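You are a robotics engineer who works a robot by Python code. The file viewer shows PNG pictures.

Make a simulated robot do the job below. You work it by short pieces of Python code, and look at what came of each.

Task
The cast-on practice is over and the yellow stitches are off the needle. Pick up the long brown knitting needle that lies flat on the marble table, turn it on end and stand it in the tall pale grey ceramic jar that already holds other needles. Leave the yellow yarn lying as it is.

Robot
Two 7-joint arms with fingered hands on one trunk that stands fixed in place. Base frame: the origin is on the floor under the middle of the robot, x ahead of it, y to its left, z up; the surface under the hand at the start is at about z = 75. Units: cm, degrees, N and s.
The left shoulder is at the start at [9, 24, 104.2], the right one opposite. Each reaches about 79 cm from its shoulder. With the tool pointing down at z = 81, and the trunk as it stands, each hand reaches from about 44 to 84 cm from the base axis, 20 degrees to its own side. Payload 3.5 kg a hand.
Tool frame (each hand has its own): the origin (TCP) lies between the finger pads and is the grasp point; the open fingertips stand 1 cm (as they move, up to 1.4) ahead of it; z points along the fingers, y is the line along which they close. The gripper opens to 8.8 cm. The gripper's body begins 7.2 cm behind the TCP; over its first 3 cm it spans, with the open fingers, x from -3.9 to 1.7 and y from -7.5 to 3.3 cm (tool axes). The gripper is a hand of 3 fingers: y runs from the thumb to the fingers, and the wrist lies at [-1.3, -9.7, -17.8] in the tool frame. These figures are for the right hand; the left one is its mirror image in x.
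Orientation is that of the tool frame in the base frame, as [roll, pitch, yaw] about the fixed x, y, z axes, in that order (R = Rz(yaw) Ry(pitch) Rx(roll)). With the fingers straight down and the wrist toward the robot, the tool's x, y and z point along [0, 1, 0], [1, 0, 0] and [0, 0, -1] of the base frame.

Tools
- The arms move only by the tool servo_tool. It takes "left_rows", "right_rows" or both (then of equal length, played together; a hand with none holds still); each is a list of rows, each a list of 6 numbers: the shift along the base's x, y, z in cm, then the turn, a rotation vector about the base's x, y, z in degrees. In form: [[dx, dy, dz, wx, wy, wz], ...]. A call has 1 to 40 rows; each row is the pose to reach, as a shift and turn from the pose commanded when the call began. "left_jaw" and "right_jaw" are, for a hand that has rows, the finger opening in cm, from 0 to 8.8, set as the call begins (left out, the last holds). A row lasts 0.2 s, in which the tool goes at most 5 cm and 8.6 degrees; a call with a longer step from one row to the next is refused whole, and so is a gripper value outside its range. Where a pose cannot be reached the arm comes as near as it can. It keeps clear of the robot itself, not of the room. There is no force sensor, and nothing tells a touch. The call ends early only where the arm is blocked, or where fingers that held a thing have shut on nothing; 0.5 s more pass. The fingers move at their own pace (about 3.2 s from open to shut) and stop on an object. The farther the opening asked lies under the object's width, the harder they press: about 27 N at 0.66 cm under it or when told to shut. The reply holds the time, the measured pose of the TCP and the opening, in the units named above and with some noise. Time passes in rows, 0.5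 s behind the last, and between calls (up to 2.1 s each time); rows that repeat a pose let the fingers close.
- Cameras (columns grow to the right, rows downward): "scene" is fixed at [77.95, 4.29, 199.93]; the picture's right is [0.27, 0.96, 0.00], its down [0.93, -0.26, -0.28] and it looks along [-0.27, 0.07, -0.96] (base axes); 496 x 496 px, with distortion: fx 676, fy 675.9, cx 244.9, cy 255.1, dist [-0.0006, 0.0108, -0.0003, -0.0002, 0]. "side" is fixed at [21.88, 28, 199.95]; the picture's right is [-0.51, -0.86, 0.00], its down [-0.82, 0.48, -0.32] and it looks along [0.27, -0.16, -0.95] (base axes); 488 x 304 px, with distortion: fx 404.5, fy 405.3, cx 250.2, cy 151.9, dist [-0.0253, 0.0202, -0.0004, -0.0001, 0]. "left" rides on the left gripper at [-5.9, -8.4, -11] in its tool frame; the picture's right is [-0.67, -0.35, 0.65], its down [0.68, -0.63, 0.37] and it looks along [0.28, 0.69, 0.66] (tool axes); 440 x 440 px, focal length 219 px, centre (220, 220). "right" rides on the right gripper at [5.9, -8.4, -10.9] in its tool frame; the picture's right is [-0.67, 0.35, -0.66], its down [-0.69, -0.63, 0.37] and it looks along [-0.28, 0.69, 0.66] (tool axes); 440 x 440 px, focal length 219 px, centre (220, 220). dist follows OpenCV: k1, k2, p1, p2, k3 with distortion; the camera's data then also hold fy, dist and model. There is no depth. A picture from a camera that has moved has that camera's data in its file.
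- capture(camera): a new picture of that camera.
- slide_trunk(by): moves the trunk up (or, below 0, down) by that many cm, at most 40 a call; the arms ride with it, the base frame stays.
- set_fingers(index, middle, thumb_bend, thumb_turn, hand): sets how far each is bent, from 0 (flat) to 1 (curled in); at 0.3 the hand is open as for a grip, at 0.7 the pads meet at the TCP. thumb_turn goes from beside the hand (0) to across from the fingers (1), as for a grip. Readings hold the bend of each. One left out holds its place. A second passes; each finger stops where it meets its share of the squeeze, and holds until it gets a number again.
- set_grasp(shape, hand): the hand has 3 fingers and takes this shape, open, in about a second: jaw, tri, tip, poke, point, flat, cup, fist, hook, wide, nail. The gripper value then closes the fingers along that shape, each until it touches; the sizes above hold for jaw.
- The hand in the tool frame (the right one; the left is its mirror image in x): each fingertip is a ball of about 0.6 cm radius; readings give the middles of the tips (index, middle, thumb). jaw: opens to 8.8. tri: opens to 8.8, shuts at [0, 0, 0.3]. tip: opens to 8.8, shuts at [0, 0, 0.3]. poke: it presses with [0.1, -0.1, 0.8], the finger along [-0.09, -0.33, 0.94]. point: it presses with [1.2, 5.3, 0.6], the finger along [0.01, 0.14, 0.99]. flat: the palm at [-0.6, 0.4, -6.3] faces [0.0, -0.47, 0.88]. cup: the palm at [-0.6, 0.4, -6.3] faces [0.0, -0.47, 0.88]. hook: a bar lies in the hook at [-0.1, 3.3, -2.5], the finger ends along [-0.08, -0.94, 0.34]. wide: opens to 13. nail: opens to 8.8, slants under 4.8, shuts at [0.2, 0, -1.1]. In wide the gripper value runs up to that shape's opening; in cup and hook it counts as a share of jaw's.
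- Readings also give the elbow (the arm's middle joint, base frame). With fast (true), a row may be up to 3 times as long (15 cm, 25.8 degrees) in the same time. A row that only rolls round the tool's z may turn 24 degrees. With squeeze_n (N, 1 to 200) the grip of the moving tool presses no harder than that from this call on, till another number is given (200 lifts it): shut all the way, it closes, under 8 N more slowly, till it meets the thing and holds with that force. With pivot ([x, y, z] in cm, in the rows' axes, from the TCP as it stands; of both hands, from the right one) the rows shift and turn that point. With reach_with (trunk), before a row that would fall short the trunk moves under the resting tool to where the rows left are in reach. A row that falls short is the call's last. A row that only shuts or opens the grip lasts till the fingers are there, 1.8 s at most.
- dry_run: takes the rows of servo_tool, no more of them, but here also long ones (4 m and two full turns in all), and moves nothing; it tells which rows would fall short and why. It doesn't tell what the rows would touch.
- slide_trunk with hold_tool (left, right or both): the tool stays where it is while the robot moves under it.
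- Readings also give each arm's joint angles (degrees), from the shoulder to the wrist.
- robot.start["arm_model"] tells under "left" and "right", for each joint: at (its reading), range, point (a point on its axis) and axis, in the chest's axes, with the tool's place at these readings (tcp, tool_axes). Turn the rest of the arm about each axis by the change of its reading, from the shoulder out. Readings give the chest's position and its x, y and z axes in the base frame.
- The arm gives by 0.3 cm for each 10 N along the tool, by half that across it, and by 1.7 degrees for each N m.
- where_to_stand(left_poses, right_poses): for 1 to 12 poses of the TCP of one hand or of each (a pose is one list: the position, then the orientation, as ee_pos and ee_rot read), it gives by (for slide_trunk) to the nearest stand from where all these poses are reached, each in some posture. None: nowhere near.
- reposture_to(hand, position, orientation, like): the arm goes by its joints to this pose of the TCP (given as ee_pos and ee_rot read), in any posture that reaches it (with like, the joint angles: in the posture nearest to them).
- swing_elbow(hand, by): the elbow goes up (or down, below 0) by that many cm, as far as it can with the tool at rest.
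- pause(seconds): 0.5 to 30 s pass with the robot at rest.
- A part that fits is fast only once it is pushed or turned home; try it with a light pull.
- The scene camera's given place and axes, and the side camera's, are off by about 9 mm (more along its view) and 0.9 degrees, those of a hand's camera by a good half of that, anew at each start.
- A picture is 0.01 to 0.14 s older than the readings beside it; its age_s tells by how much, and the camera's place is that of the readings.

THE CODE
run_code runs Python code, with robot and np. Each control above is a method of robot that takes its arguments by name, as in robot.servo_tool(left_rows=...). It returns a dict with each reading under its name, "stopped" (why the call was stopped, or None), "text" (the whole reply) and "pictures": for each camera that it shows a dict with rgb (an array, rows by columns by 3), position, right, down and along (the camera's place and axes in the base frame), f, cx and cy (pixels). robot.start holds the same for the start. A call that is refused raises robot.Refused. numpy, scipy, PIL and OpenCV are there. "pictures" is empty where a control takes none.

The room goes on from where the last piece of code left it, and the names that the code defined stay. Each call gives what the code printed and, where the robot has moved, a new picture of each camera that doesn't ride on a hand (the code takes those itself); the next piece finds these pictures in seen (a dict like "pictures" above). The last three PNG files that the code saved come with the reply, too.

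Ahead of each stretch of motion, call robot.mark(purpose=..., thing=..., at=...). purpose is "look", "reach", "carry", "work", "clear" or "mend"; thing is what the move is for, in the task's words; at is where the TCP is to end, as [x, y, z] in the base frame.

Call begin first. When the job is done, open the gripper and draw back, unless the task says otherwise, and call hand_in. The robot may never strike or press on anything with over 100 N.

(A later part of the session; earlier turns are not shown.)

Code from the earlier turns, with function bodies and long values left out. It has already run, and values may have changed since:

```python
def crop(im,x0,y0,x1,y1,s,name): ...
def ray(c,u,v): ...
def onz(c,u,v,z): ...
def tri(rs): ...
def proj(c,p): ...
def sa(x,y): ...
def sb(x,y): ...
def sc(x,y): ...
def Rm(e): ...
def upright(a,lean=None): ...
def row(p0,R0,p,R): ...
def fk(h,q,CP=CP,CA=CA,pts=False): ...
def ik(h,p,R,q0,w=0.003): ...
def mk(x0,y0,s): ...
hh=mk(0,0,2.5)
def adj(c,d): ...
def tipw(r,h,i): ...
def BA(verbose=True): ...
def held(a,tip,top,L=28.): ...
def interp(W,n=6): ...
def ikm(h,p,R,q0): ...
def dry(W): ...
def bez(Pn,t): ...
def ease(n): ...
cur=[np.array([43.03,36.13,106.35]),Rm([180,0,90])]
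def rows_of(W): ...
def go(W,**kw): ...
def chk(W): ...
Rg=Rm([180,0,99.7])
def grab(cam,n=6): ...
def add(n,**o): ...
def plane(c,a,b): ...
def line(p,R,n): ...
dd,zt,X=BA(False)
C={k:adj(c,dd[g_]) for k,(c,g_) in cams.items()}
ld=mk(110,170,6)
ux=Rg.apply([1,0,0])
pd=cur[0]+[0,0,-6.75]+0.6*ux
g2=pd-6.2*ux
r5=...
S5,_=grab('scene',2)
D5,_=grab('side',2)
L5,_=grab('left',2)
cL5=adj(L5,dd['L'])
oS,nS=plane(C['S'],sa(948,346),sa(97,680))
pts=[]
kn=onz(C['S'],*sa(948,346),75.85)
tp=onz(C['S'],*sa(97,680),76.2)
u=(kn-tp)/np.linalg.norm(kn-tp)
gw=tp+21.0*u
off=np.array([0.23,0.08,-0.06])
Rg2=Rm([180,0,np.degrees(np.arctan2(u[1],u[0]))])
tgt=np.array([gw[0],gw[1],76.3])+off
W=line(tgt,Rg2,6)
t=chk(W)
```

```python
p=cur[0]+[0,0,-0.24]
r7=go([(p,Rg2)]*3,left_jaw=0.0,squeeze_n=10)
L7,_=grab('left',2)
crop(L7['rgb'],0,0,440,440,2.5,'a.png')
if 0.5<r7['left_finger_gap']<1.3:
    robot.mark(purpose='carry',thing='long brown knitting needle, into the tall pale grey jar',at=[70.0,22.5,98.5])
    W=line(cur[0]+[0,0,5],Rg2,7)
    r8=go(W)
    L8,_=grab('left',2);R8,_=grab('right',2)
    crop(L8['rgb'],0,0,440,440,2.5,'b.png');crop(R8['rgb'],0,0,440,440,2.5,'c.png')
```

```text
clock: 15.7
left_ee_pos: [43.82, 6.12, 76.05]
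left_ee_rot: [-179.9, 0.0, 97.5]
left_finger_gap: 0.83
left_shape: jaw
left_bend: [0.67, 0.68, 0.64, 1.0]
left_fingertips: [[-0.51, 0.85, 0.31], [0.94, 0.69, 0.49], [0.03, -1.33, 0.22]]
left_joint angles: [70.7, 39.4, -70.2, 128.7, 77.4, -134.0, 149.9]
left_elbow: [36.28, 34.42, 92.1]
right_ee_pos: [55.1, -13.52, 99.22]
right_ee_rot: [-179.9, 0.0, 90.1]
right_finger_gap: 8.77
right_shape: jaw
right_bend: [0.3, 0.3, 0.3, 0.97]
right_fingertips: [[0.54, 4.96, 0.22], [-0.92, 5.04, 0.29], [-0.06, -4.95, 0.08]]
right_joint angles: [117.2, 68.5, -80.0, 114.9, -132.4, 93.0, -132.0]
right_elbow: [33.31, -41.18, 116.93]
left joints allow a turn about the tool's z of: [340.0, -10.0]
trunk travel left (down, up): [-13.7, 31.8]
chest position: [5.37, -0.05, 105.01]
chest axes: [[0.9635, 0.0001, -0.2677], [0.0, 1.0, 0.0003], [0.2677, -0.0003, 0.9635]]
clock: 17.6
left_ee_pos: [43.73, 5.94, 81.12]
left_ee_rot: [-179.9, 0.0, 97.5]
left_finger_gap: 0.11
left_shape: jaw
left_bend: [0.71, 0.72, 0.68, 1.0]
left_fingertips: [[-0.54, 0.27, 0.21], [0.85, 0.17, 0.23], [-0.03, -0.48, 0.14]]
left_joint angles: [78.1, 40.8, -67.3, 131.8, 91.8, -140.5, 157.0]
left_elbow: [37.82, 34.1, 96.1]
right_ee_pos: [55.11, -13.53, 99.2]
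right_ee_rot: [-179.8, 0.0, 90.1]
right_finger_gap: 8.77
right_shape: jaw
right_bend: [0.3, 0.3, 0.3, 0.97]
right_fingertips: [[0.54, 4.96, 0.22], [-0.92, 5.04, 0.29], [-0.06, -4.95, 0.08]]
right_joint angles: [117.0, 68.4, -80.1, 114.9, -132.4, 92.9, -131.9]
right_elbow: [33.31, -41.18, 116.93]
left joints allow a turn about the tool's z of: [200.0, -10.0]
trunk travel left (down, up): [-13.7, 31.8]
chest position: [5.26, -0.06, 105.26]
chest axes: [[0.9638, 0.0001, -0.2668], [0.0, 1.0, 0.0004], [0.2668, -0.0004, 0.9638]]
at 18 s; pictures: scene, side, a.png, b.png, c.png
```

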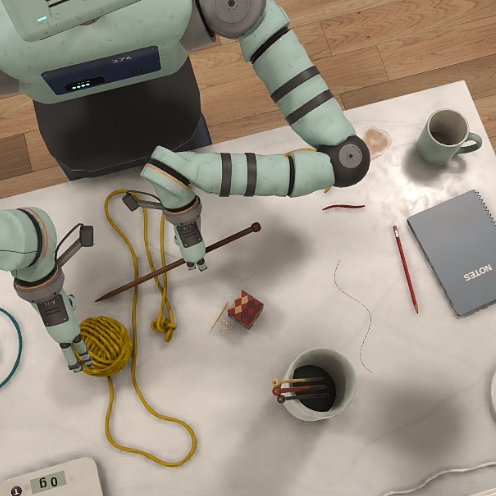

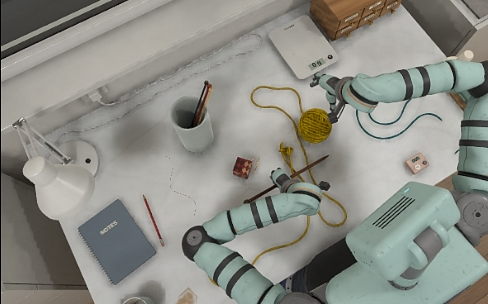

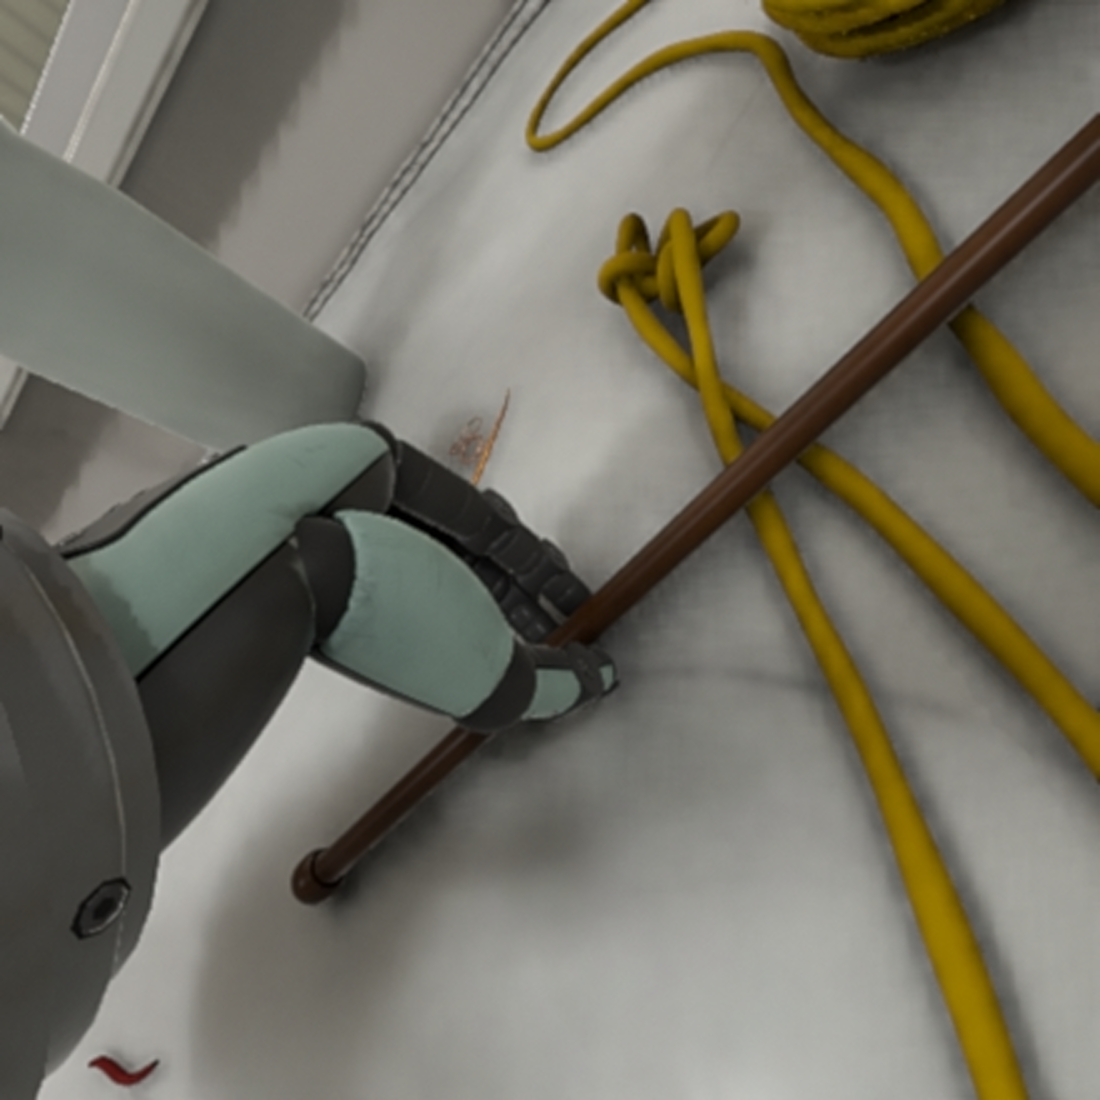

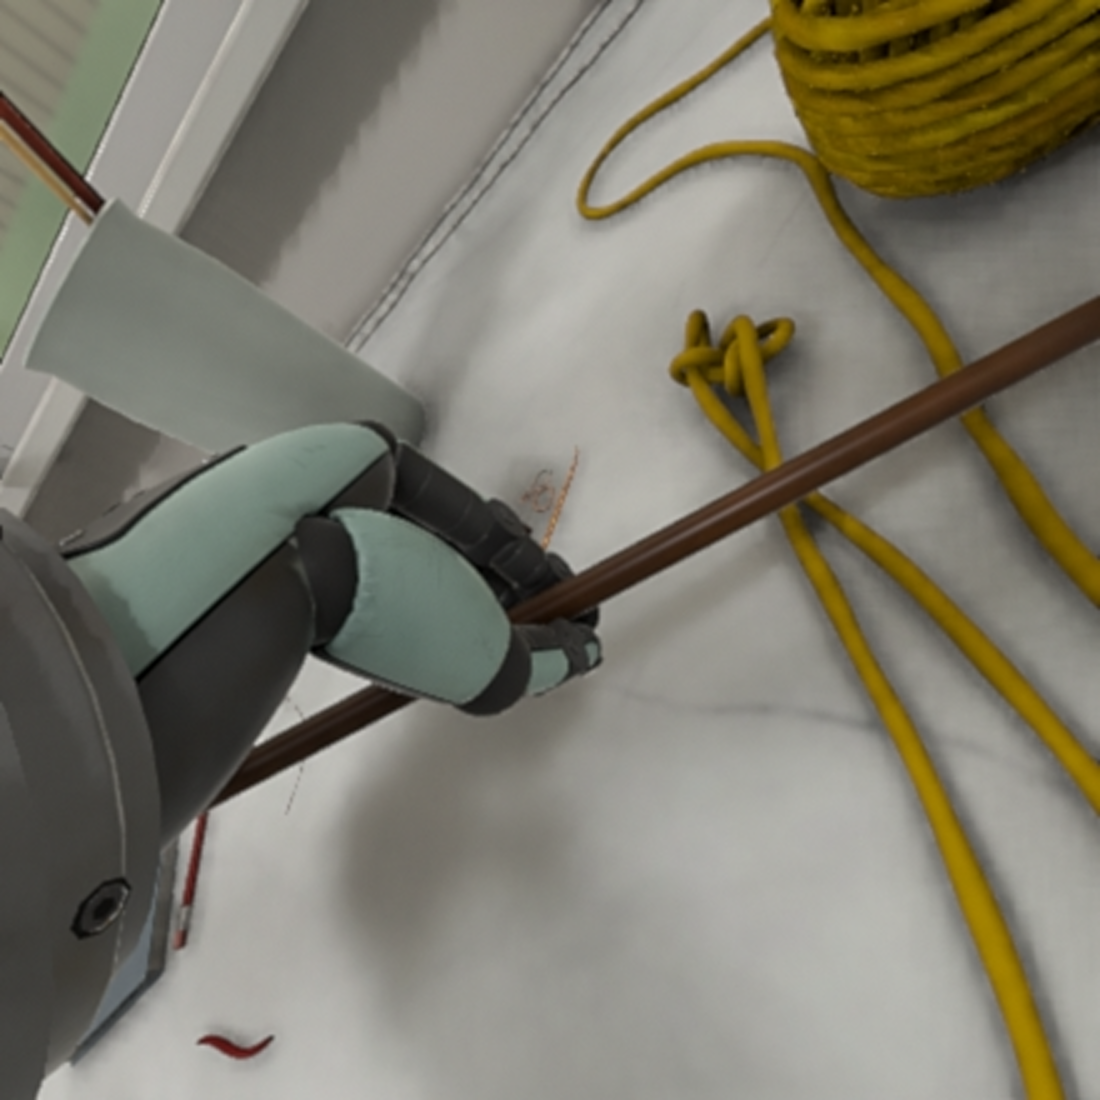

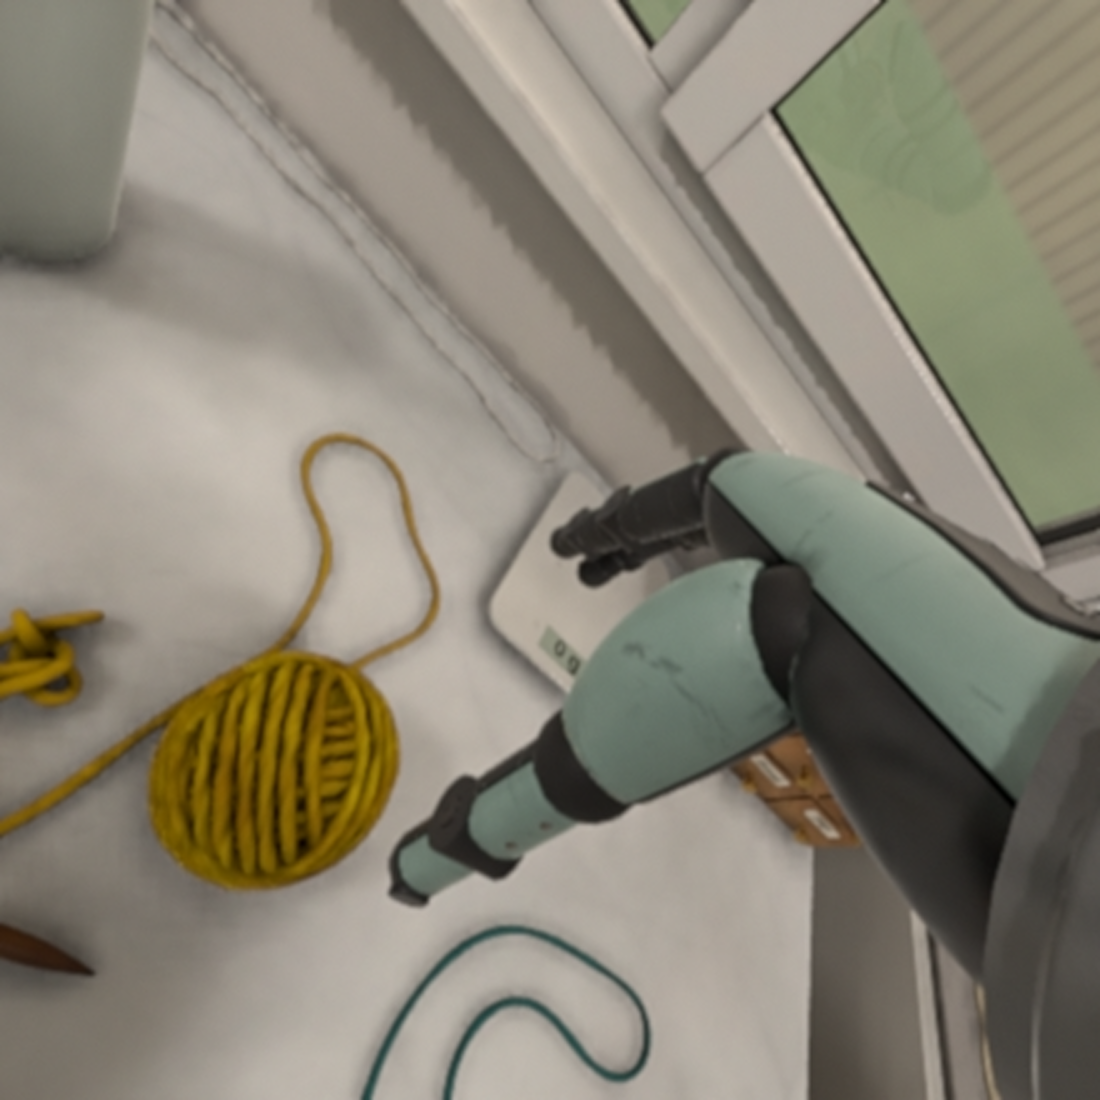

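```python
S8,_=grab('scene',2);D8,_=grab('side',2)
crop(S8['rgb'],70,170,290,390,5,'a.png')
crop(D8['rgb'],150,60,370,260,5,'b.png')
im=(255*(L8['rgb']/255.)**0.55).astype(np.uint8)
crop(im,110,170,290,320,6,'c.png')
```

```text
at 18 s; pictures: a.png, b.png, c.png
```

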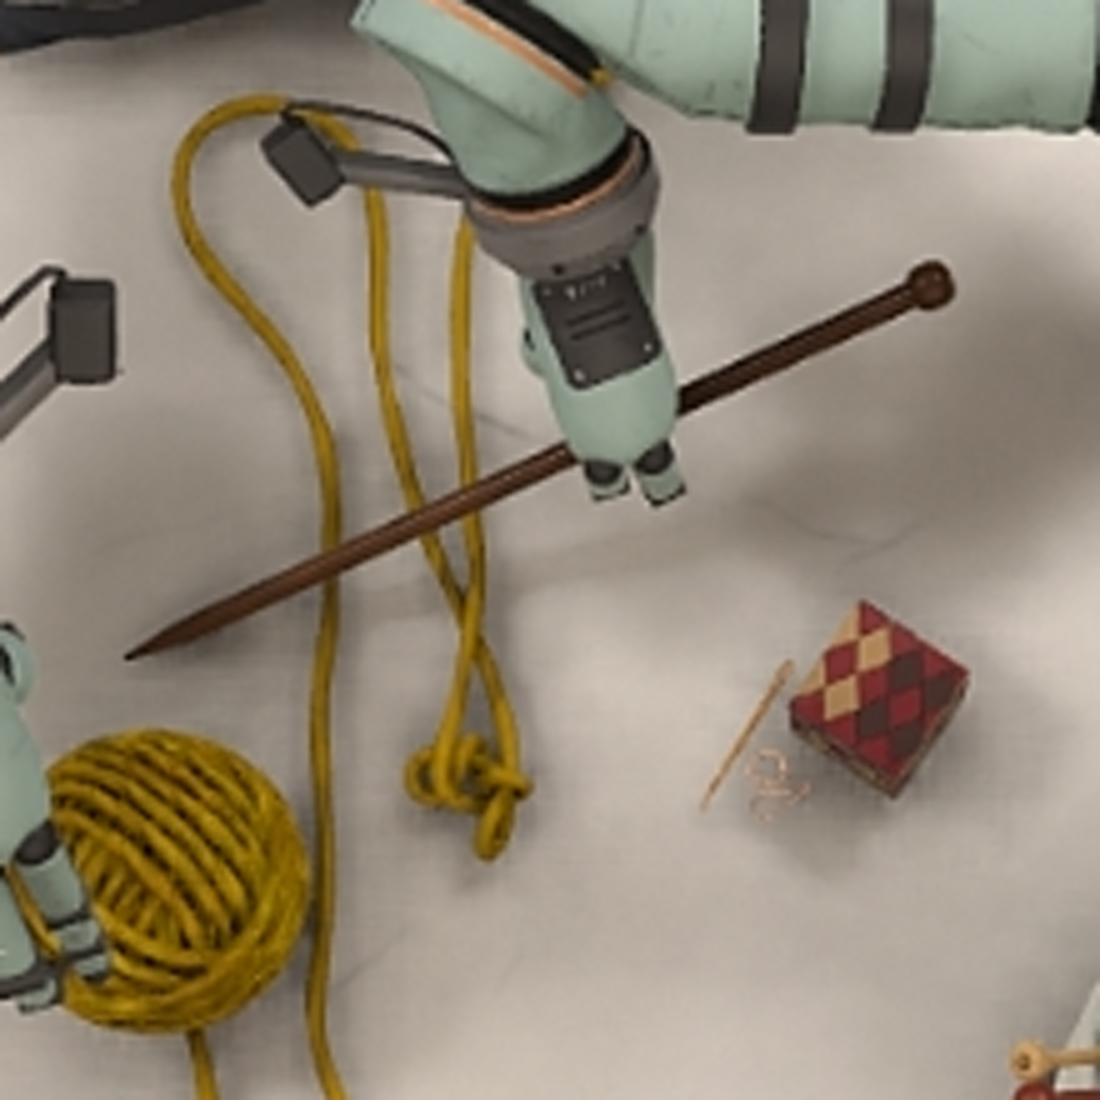

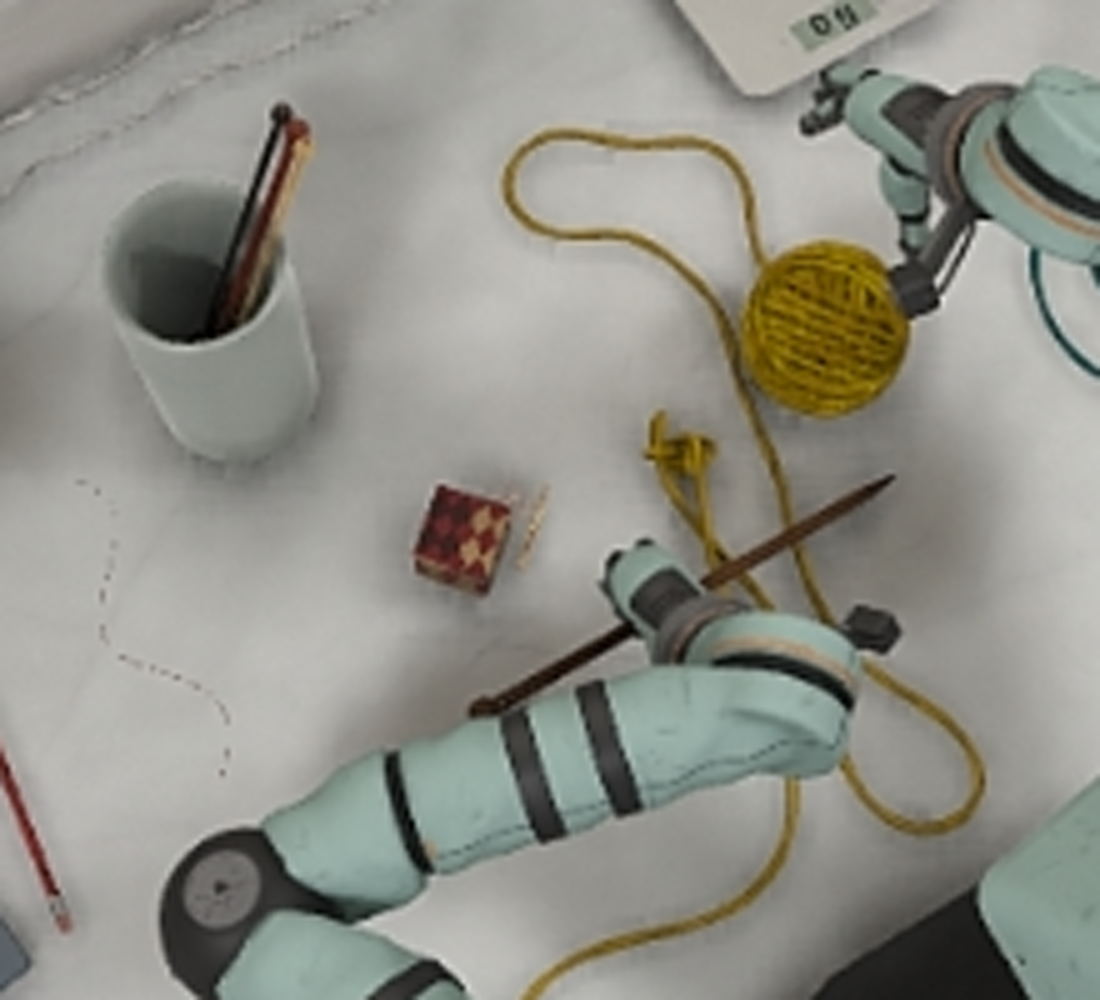

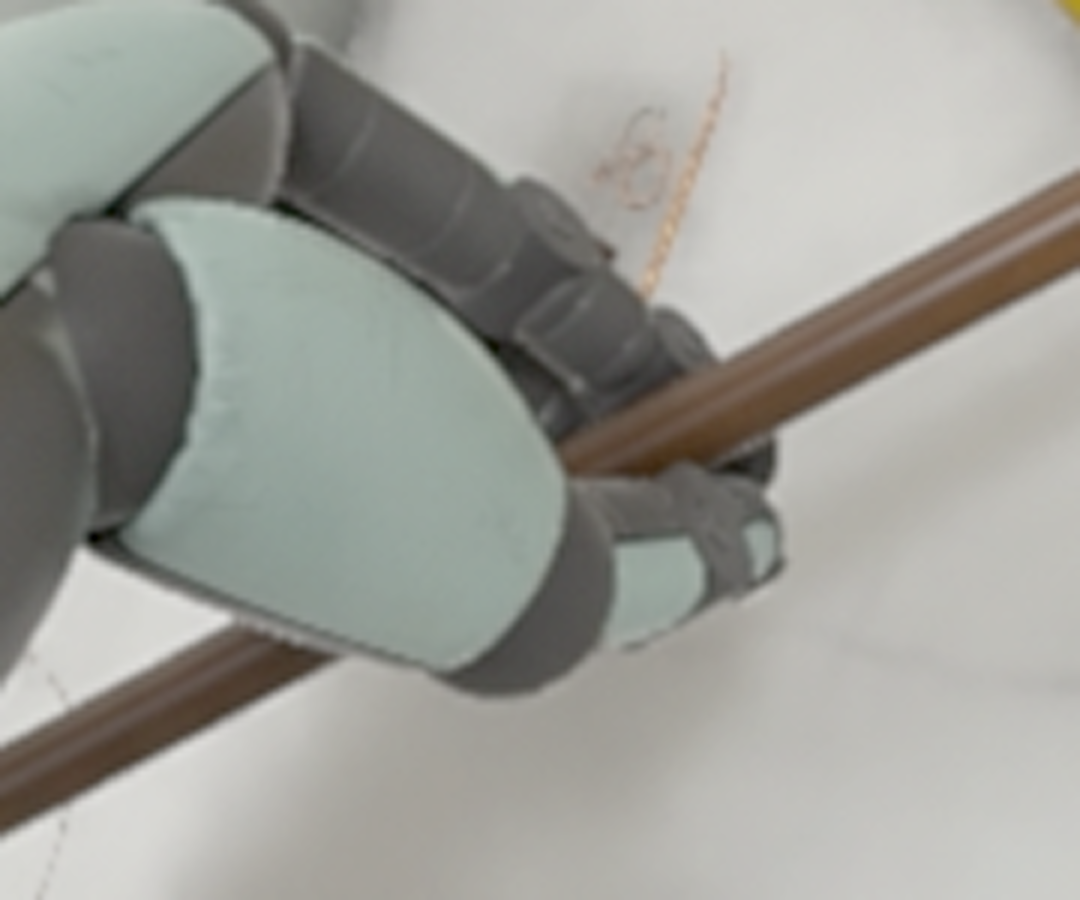

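```python
cL8=adj(L8,dd['L']);cR8=adj(R8,dd['R'])
kn,e=tri([ray(C['S'],*sa(931,285)),ray(C['D'],*sb(483,712))]);print(kn,e)
tp,e=tri([ray(C['S'],*sa(123,659)),ray(C['D'],*sb(897,476)),ray(cR8,*hh(96,974))]);print(tp,e,np.linalg.norm(kn-tp))
Rt=Rm(r8['left_ee_rot']);pt=np.array(r8['left_ee_pos'])
print(Rt.inv().apply(kn-pt),Rt.inv().apply(tp-pt))
oS,nS=plane(C['S'],sa(931,285),sa(123,659))
pts=[]
for uv in (ld(50,767),ld(750,392),ld(1050,237),hh(1090,321)):
    o,r=ray(cL8,*uv);p=o+r*((oS-o)@nS)/(r@nS);pts.append(p);print(p,Rt.inv().apply(p-pt))
u=pts[0]-pts[-1];u/=np.linalg.norm(u)
print(np.degrees(np.arcsin(u[2])),tri([(pts[0],u),ray(C['S'],*sa(123,659))]))
```

```text
[43.08 18.16 87.16] [0.06, 0.06]
[ 45.42 -13.97  74.33] [0.08, 0.06, 0.12] 34.670273233538005
[12.2   0.94 -6.04] [-19.96  -0.91   6.79]
[43.41 13.21 85.18] [ 7.25  0.62 -4.06]
[44.06  4.61 81.89] [-1.36  0.15 -0.77]
[44.3   1.21 80.52] [-4.76 -0.05  0.6 ]
[45.03 -8.46 76.83] [-14.45  -0.58   4.3 ]
21.03587750391871 (array([ 45.44, -13.91,  74.72]), [0.0, 0.0])
at 18 s; pictures: none, as the robot has not moved
```

```python
def short(r):
    print({k:r[k] for k in ('stopped','clock','left_ee_pos','left_ee_rot','left_finger_gap','left_shape','left_bend','left_fingertips','left_joint angles') if k in r})
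    std=set(r8.keys())
    for k in r:
        if k not in std:print(k,r[k])
def go(W,**kw):
    r=robot.servo_tool(left_rows=rows_of(W),**kw)
    cur[0]=np.array(W[-1][0],float);cur[1]=W[-1][1]
    short(r);return r
def hand(name):
    L,_=grab('left',2);im=(255*(L['rgb']/255.)**0.55).astype(np.uint8);crop(im,110,150,290,320,6,name);return L
robot.mark(purpose='mend',thing='long brown knitting needle',at=[43.8,6.0,76.8])
r9=go(line(cur[0]+[0,0,-4.3],Rg2,5))
L9=hand('a.png')
r10=robot.set_fingers(index=0.8,middle=0.8,thumb_bend=0.6,hand='left');short(r10)
L10=hand('b.png')
```

```text
{'stopped': None, 'clock': 19.1, 'left_ee_pos': [43.72, 6.0, 76.83], 'left_ee_rot': [-179.9, 0.0, 97.4], 'left_finger_gap': 0.0, 'left_shape': 'jaw', 'left_bend': [0.71, 0.72, 0.68, 1.0], 'left_fingertips': [[-0.47, 0.17, 0.27], [0.93, -0.01, 0.17], [-0.03, -0.48, 0.14]], 'left_joint angles': [70.9, 39.4, -69.4, 129.3, 79.1, -135.5, 150.7]}
{'stopped': None, 'clock': 20.4, 'left_ee_pos': [43.73, 6.01, 76.84], 'left_ee_rot': [-179.9, 0.0, 97.4], 'left_finger_gap': 0.2, 'left_shape': 'fingers', 'left_bend': [0.74, 0.75, 0.61, 1.0], 'left_fingertips': [[-0.54, -0.23, -0.08], [0.88, -0.37, -0.38], [0.15, -1.72, 0.37]], 'left_joint angles': [70.9, 39.4, -69.4, 129.3, 79.1, -135.5, 150.7]}
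at 20 s; pictures: scene, side, a.png, b.png
```

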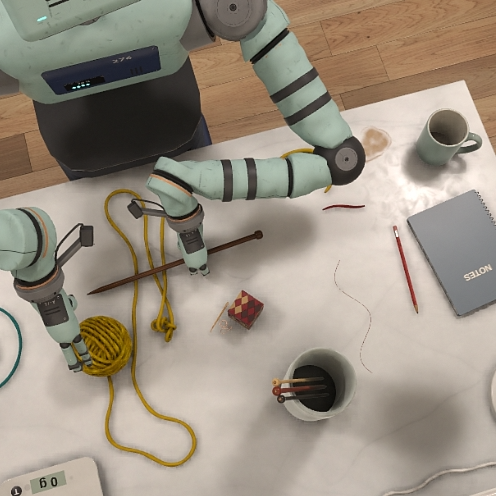

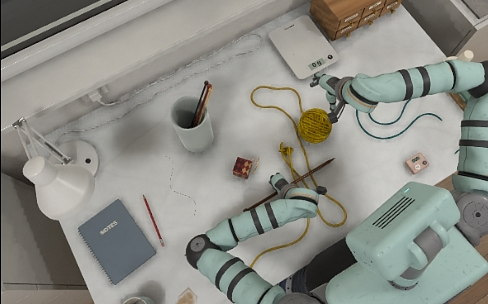

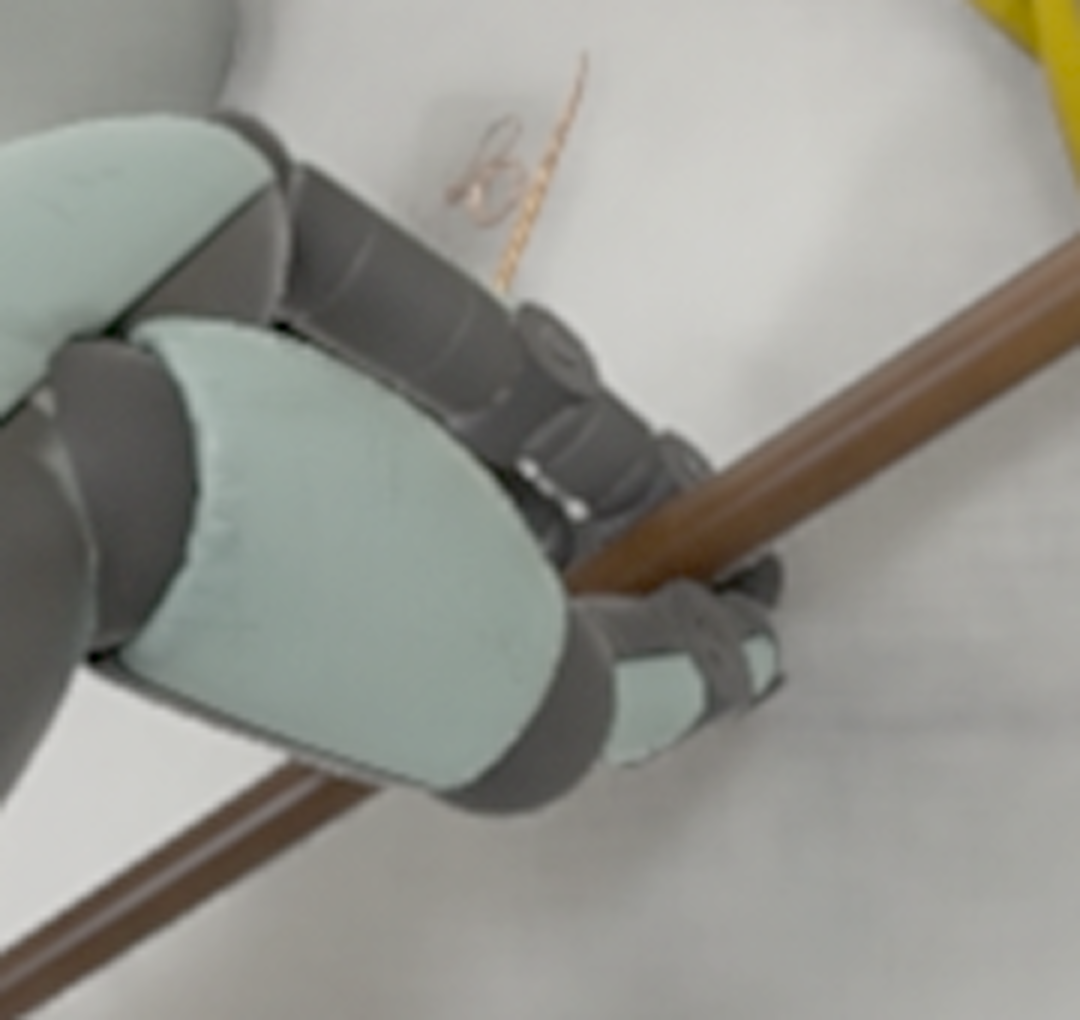

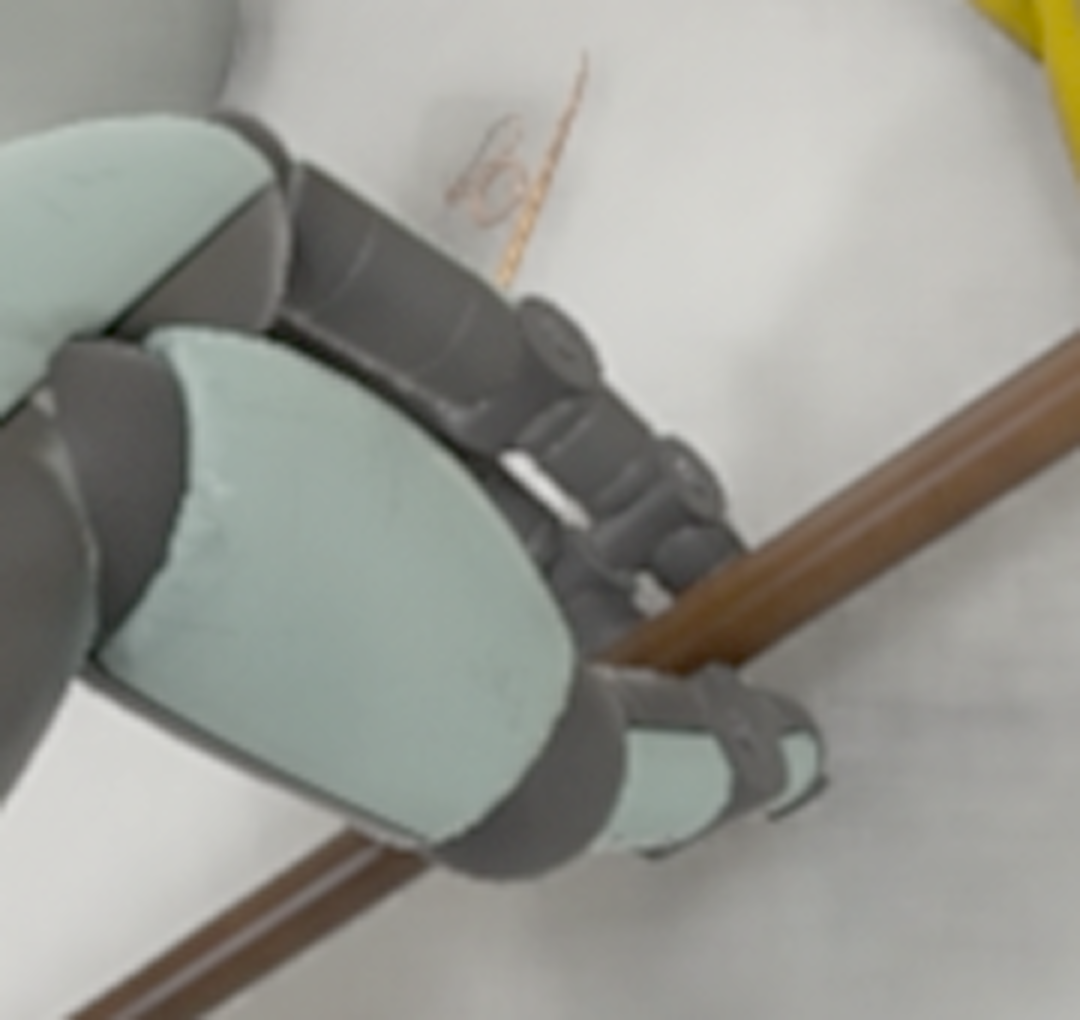

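```python
def tipsnow(r):
    d=robot.dry_run(left_rows=[[0,0,0,0,0,0]])
    w=np.array(d['left fingertips at the last pose, as now bent (base frame)'])
    return Rm(r['left_ee_rot']).inv().apply(w-np.array(r['left_ee_pos']))
print(tipsnow(r10))
L11=hand('a.png')
S11,_=grab('scene',2);R11,_=grab('right',2)
crop(S11['rgb'],70,170,290,390,5,'b.png');crop(L11['rgb'],0,0,440,440,2.5,'c.png')
```

```text
[[-0.5  -0.1  -0.06]
 [ 0.84 -0.33 -0.36]
 [ 0.1  -1.63  0.34]]
at 20 s; pictures: scene, side, a.png, b.png, c.png
```

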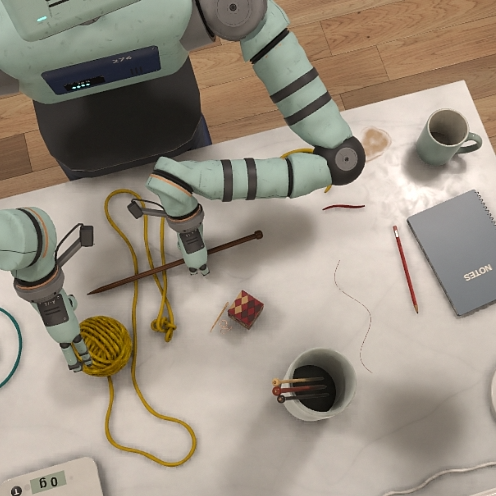

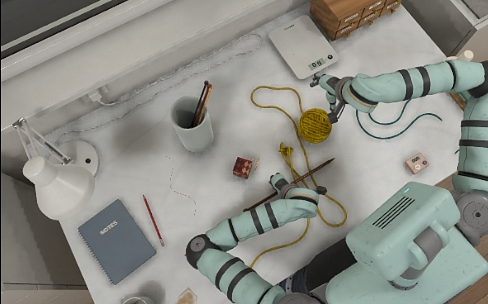

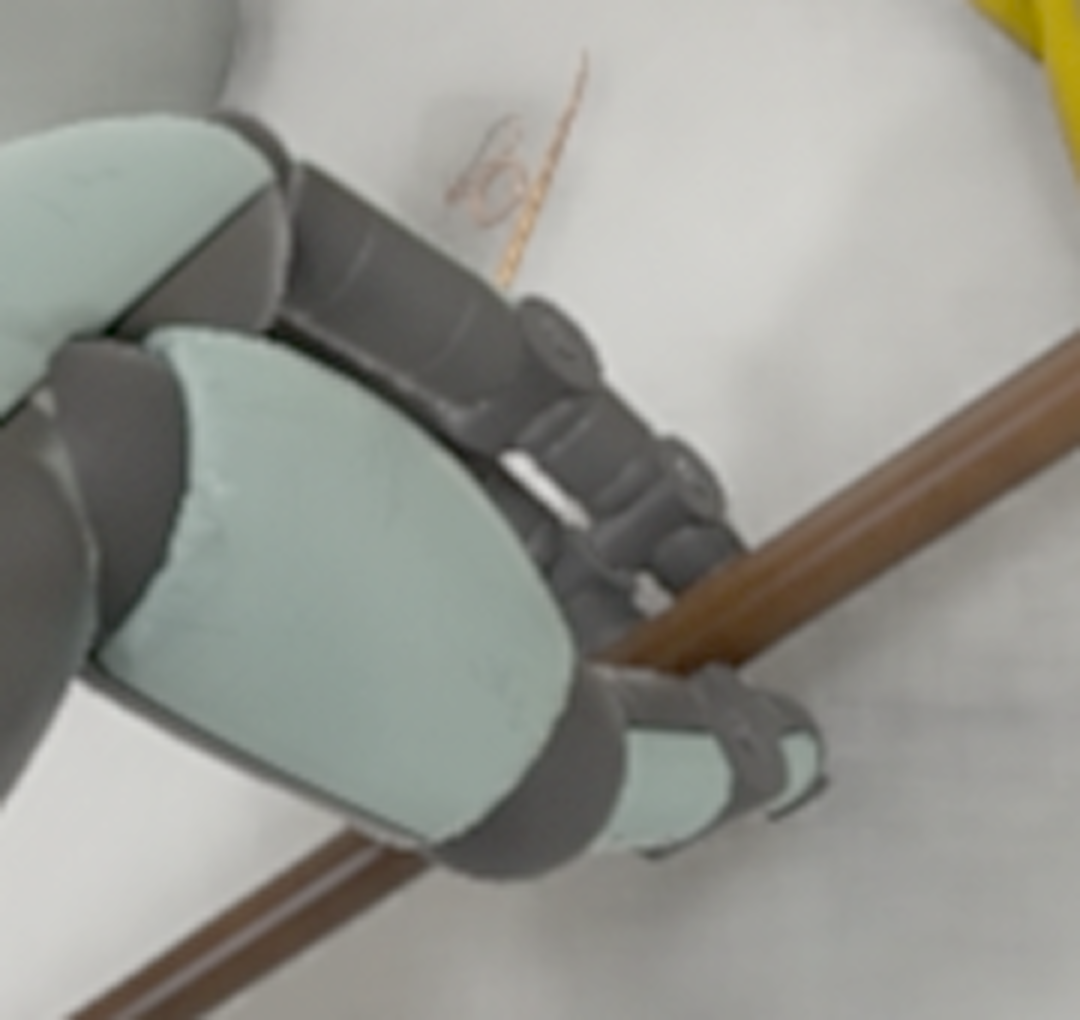

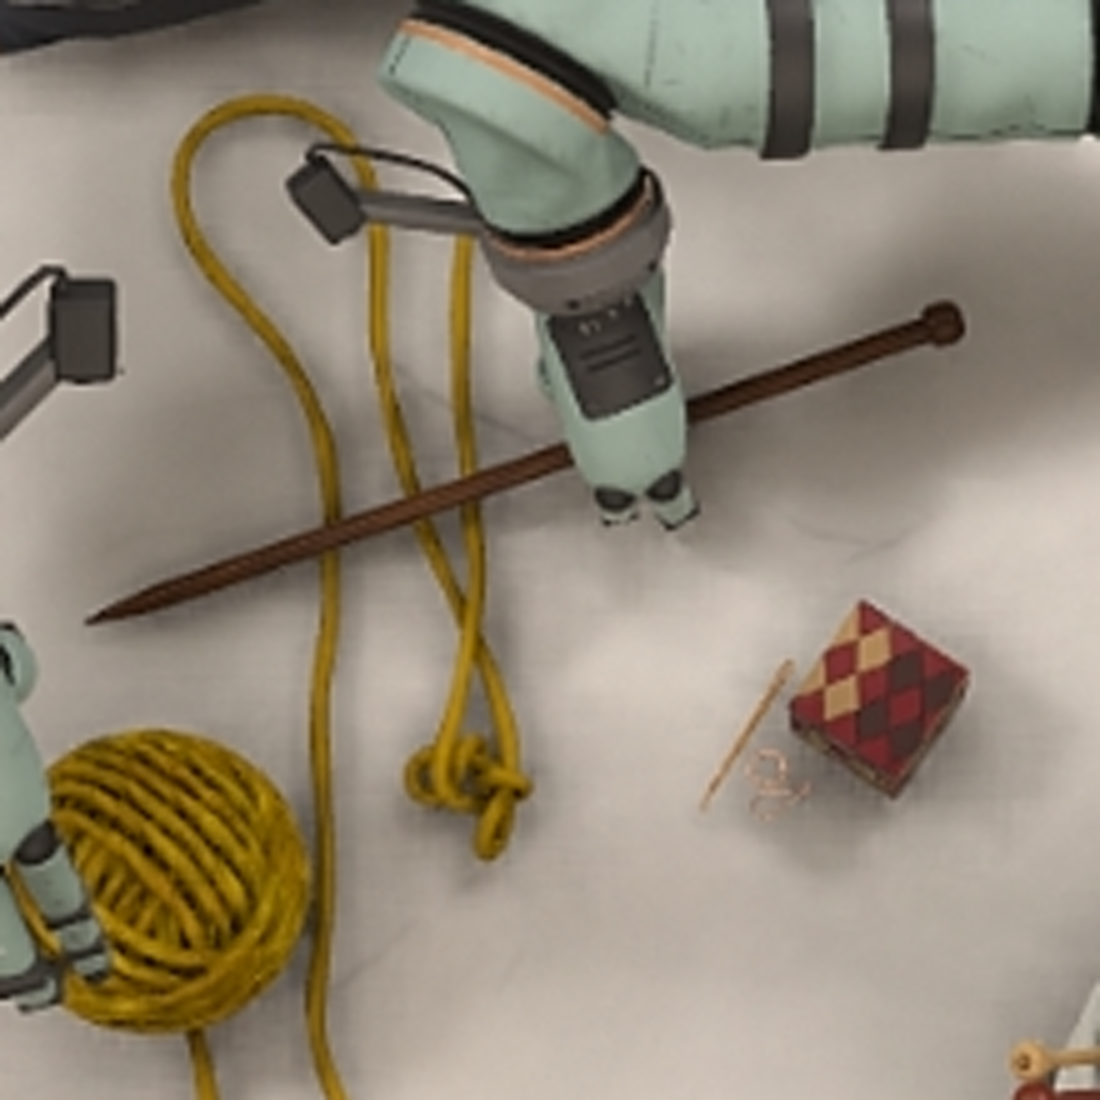

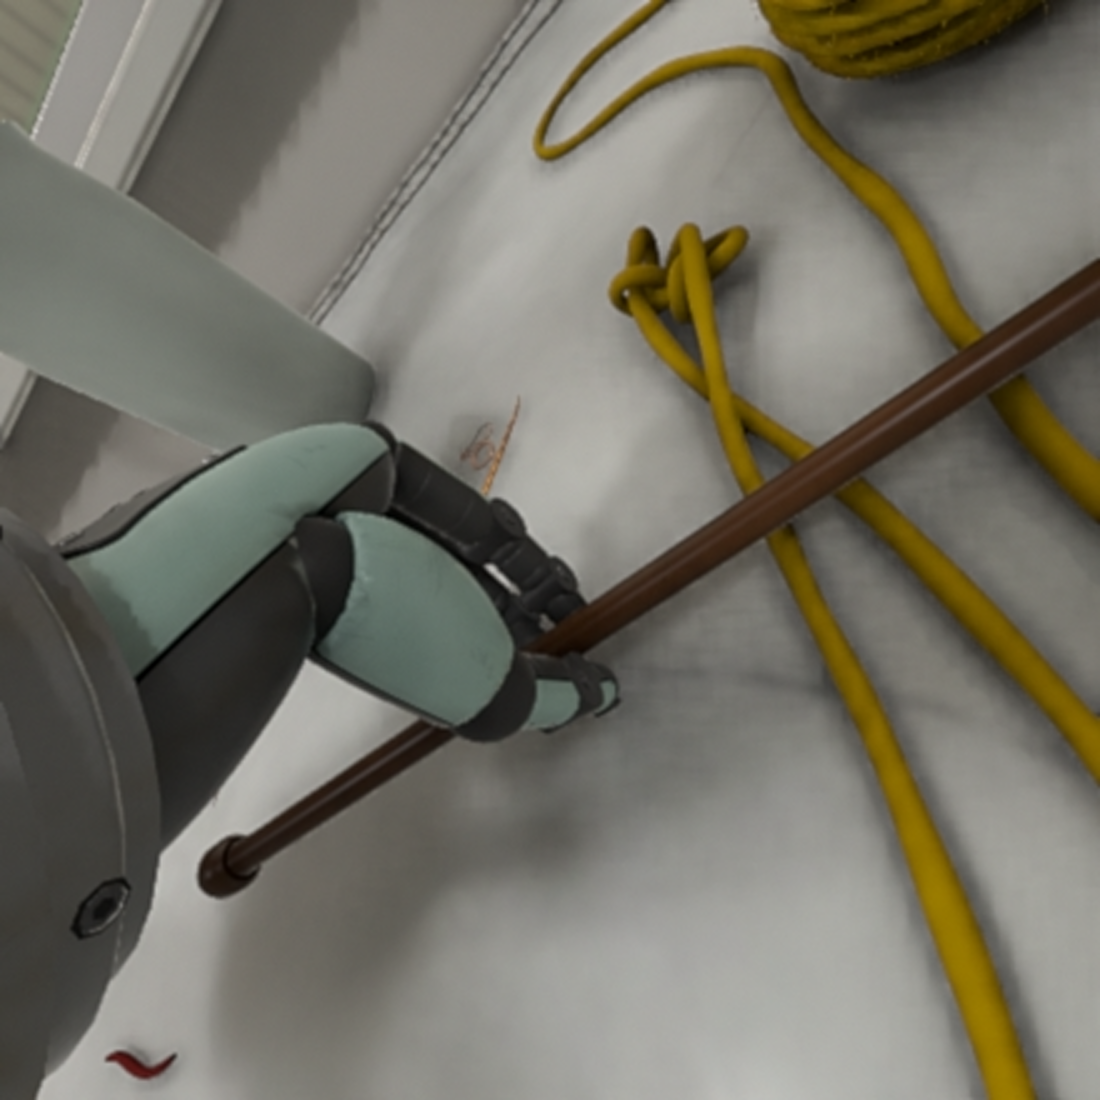

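```python
def shaft(L,r,sk,stp,uvs):
    c=adj(L,dd['L']);Rt=Rm(r['left_ee_rot']);pt=np.array(r['left_ee_pos'])
    oS,nS=plane(C['S'],sk,stp);pts=[]
    for uv in uvs:
        o,rr=ray(c,*uv);pts.append(o+rr*((oS-o)@nS)/(rr@nS))
    pts=np.array(pts);m=pts.mean(0);u=np.linalg.svd(pts-m)[2][0]
    if u@(pts[0]-pts[-1])<0:u=-u
    kn=tri([(m,u),ray(C['S'],*sk)])[0];tp=tri([(m,u),ray(C['S'],*stp)])[0]
    a=Rt.inv().apply(m-pt);b=Rt.inv().apply(u)
    print('knob',kn,'tip',tp,'len',np.linalg.norm(kn-tp),'at x=0',a-b*a[0]/b[0],'dir',b)
    for f in r['left_fingertips']:
        d=a-np.array(f);d-=b*(d@b);print('  tip->axis',d,np.linalg.norm(d))
    return kn,tp
shaft(L11,r10,sa(942,323),sa(83,624),[hh(226,867),hh(620,610),hh(800,484),hh(1090,286)])
le=mk(110,150,6)
c=adj(L11,dd['L']);Rt=Rm(r10['left_ee_rot']);pt=np.array(r10['left_ee_pos'])
def onx(uv,x):
    o,rr=ray(c,*uv);o=Rt.inv().apply(o-pt);rr=Rt.inv().apply(rr);return o+rr*(x-o[0])/rr[0]
for n,uv,x in [('PIP',(565,345),-1.3),('DIP',(697,475),-1.15),('MCP',(310,245),-0.7),('tIP',(750,735),-0.6),('tMCP',(560,740),-0.7)]:print(n,onx(le(*uv),x))
```

```text
knob [42.25 18.94 79.61] tip [ 43.74 -15.07  74.79] len 34.38563585816659 at x=0 [ 0.   -0.92 -0.92] dir [ 0.99  0.08 -0.14]
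  tip->axis [-0.04 -0.74 -0.76] 1.0585936654985155
  tip->axis [-0.05 -0.48 -0.66] 0.8151670773803582
  tip->axis [-0.25  0.79 -1.28] 1.5246368663339405
PIP [-1.3   1.92 -2.65]
DIP [-1.15  0.79 -0.87]
MCP [-0.7   2.44 -5.49]
tIP [-0.6  -2.62 -1.45]
tMCP [-0.7  -3.45 -4.41]
at 20 s; pictures: none, as the robot has not moved
```

```python
r12=robot.set_fingers(index=1.0,middle=1.0,hand='left');short(r12)
L12=hand('a.png');crop(L12['rgb'],0,0,440,440,2.5,'b.png')
```

```text
{'stopped': None, 'clock': 21.7, 'left_ee_pos': [43.73, 6.01, 76.84], 'left_ee_rot': [-179.9, 0.0, 97.4], 'left_finger_gap': 0.01, 'left_shape': 'fingers', 'left_bend': [0.78, 0.83, 0.6, 1.0], 'left_fingertips': [[-0.28, -0.84, -0.52], [0.79, -1.57, -1.67], [0.07, -1.92, 0.23]], 'left_joint angles': [70.9, 39.4, -69.4, 129.3, 79.1, -135.5, 150.8]}
at 22 s; pictures: scene, side, a.png, b.png
```

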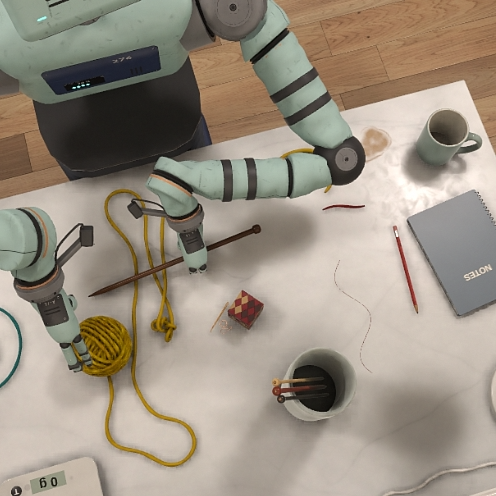

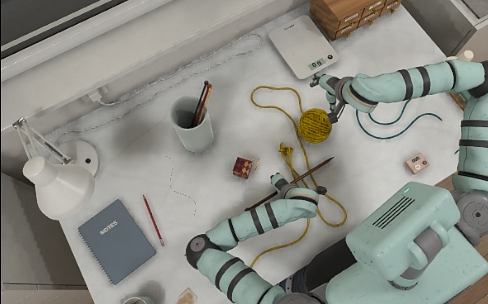

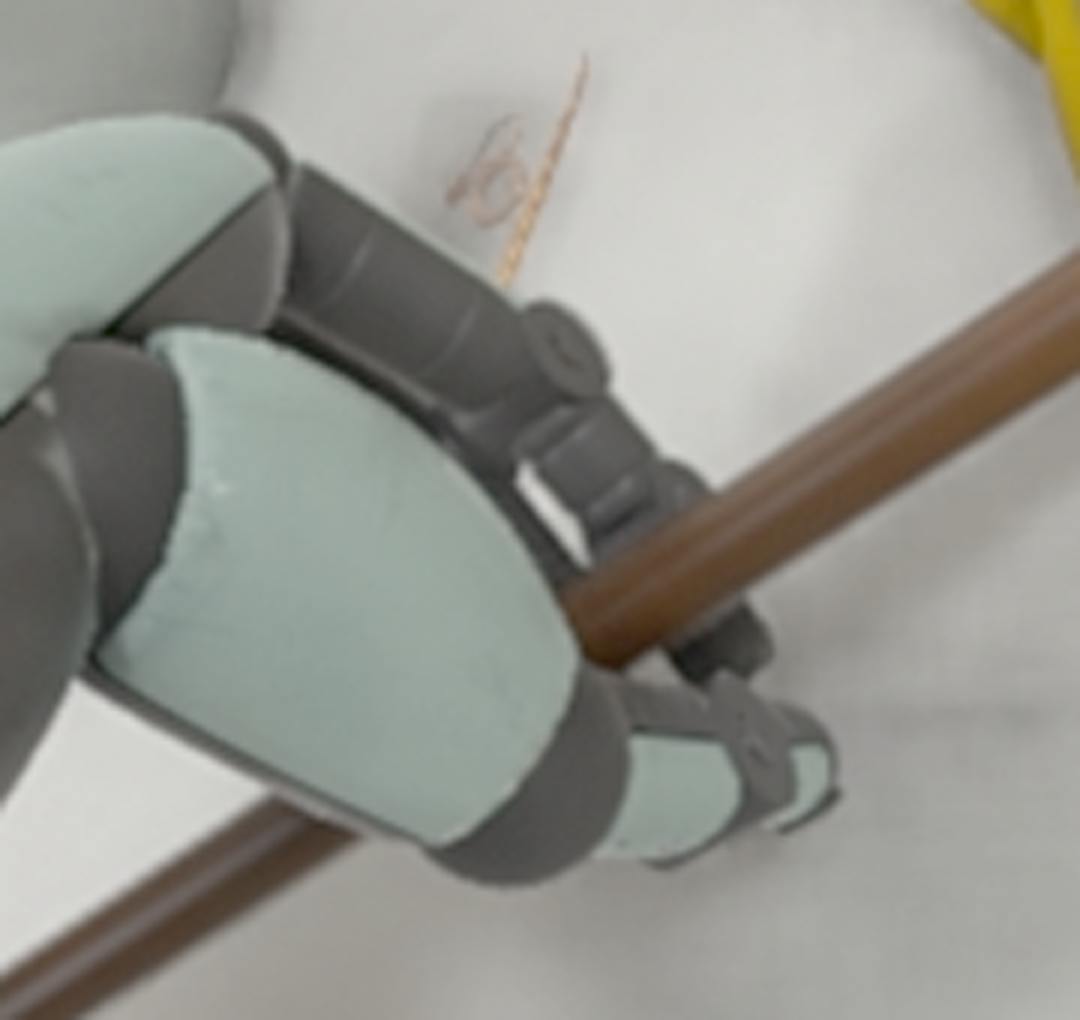

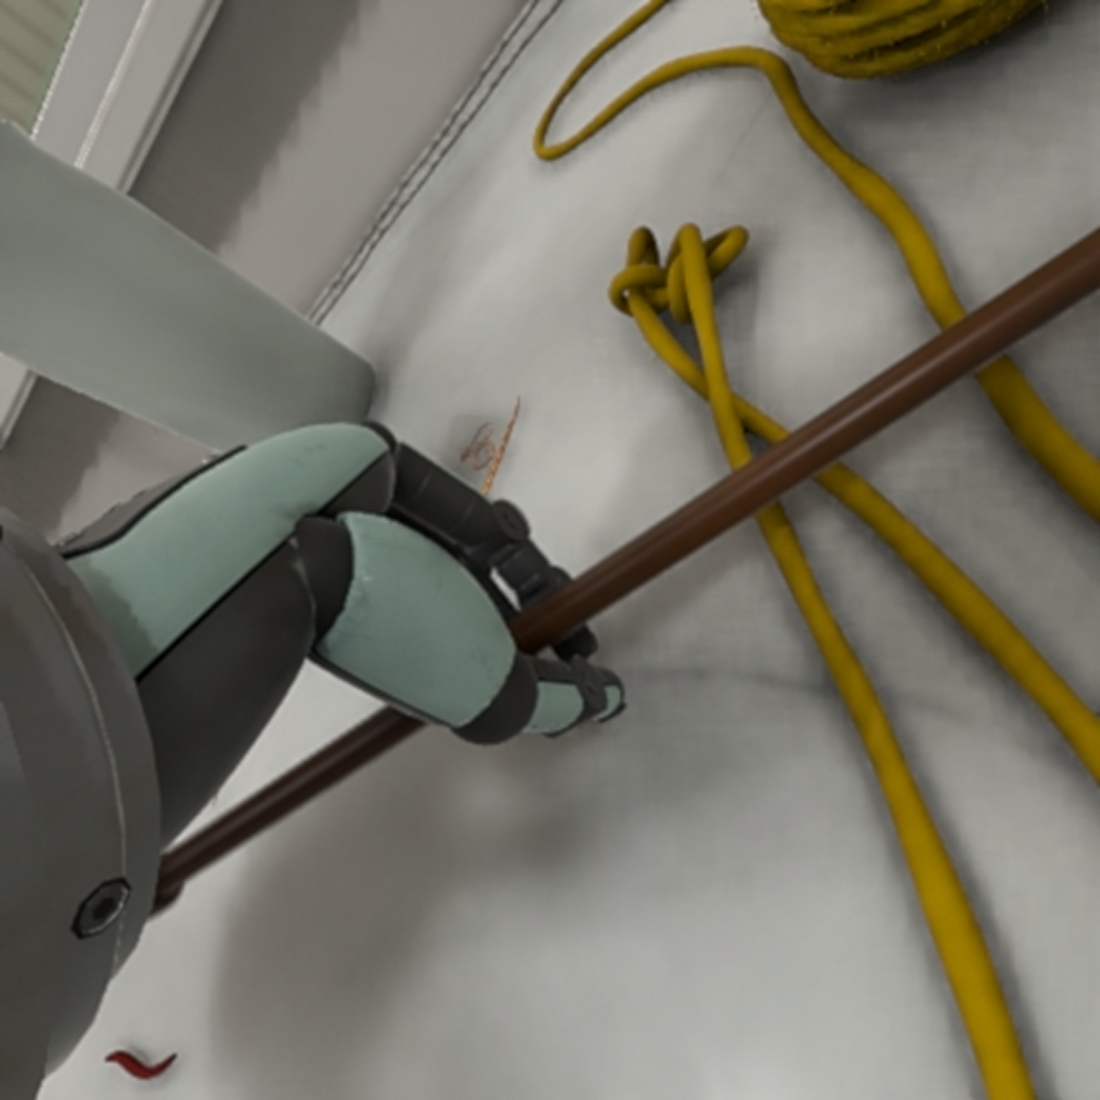

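```python
r13=robot.set_fingers(index=1.0,middle=1.0,thumb_bend=0.42,hand='left');short(r13)
L13=hand('a.png');crop(L13['rgb'],0,0,440,440,2.5,'b.png')
S13,_=grab('scene',2);crop(S13['rgb'],70,170,290,390,5,'c.png')
```

```text
{'stopped': None, 'clock': 24.3, 'left_ee_pos': [43.73, 6.01, 76.84], 'left_ee_rot': [-179.9, 0.0, 97.4], 'left_finger_gap': 1.79, 'left_shape': 'fingers', 'left_bend': [0.85, 0.9, 0.38, 1.0], 'left_fingertips': [[-0.32, -1.49, -2.13], [0.81, -1.75, -3.1], [0.42, -3.76, 0.19]], 'left_joint angles': [70.9, 39.4, -69.4, 129.3, 79.2, -135.5, 150.8]}
at 25 s; pictures: scene, side, a.png, b.png, c.png
```

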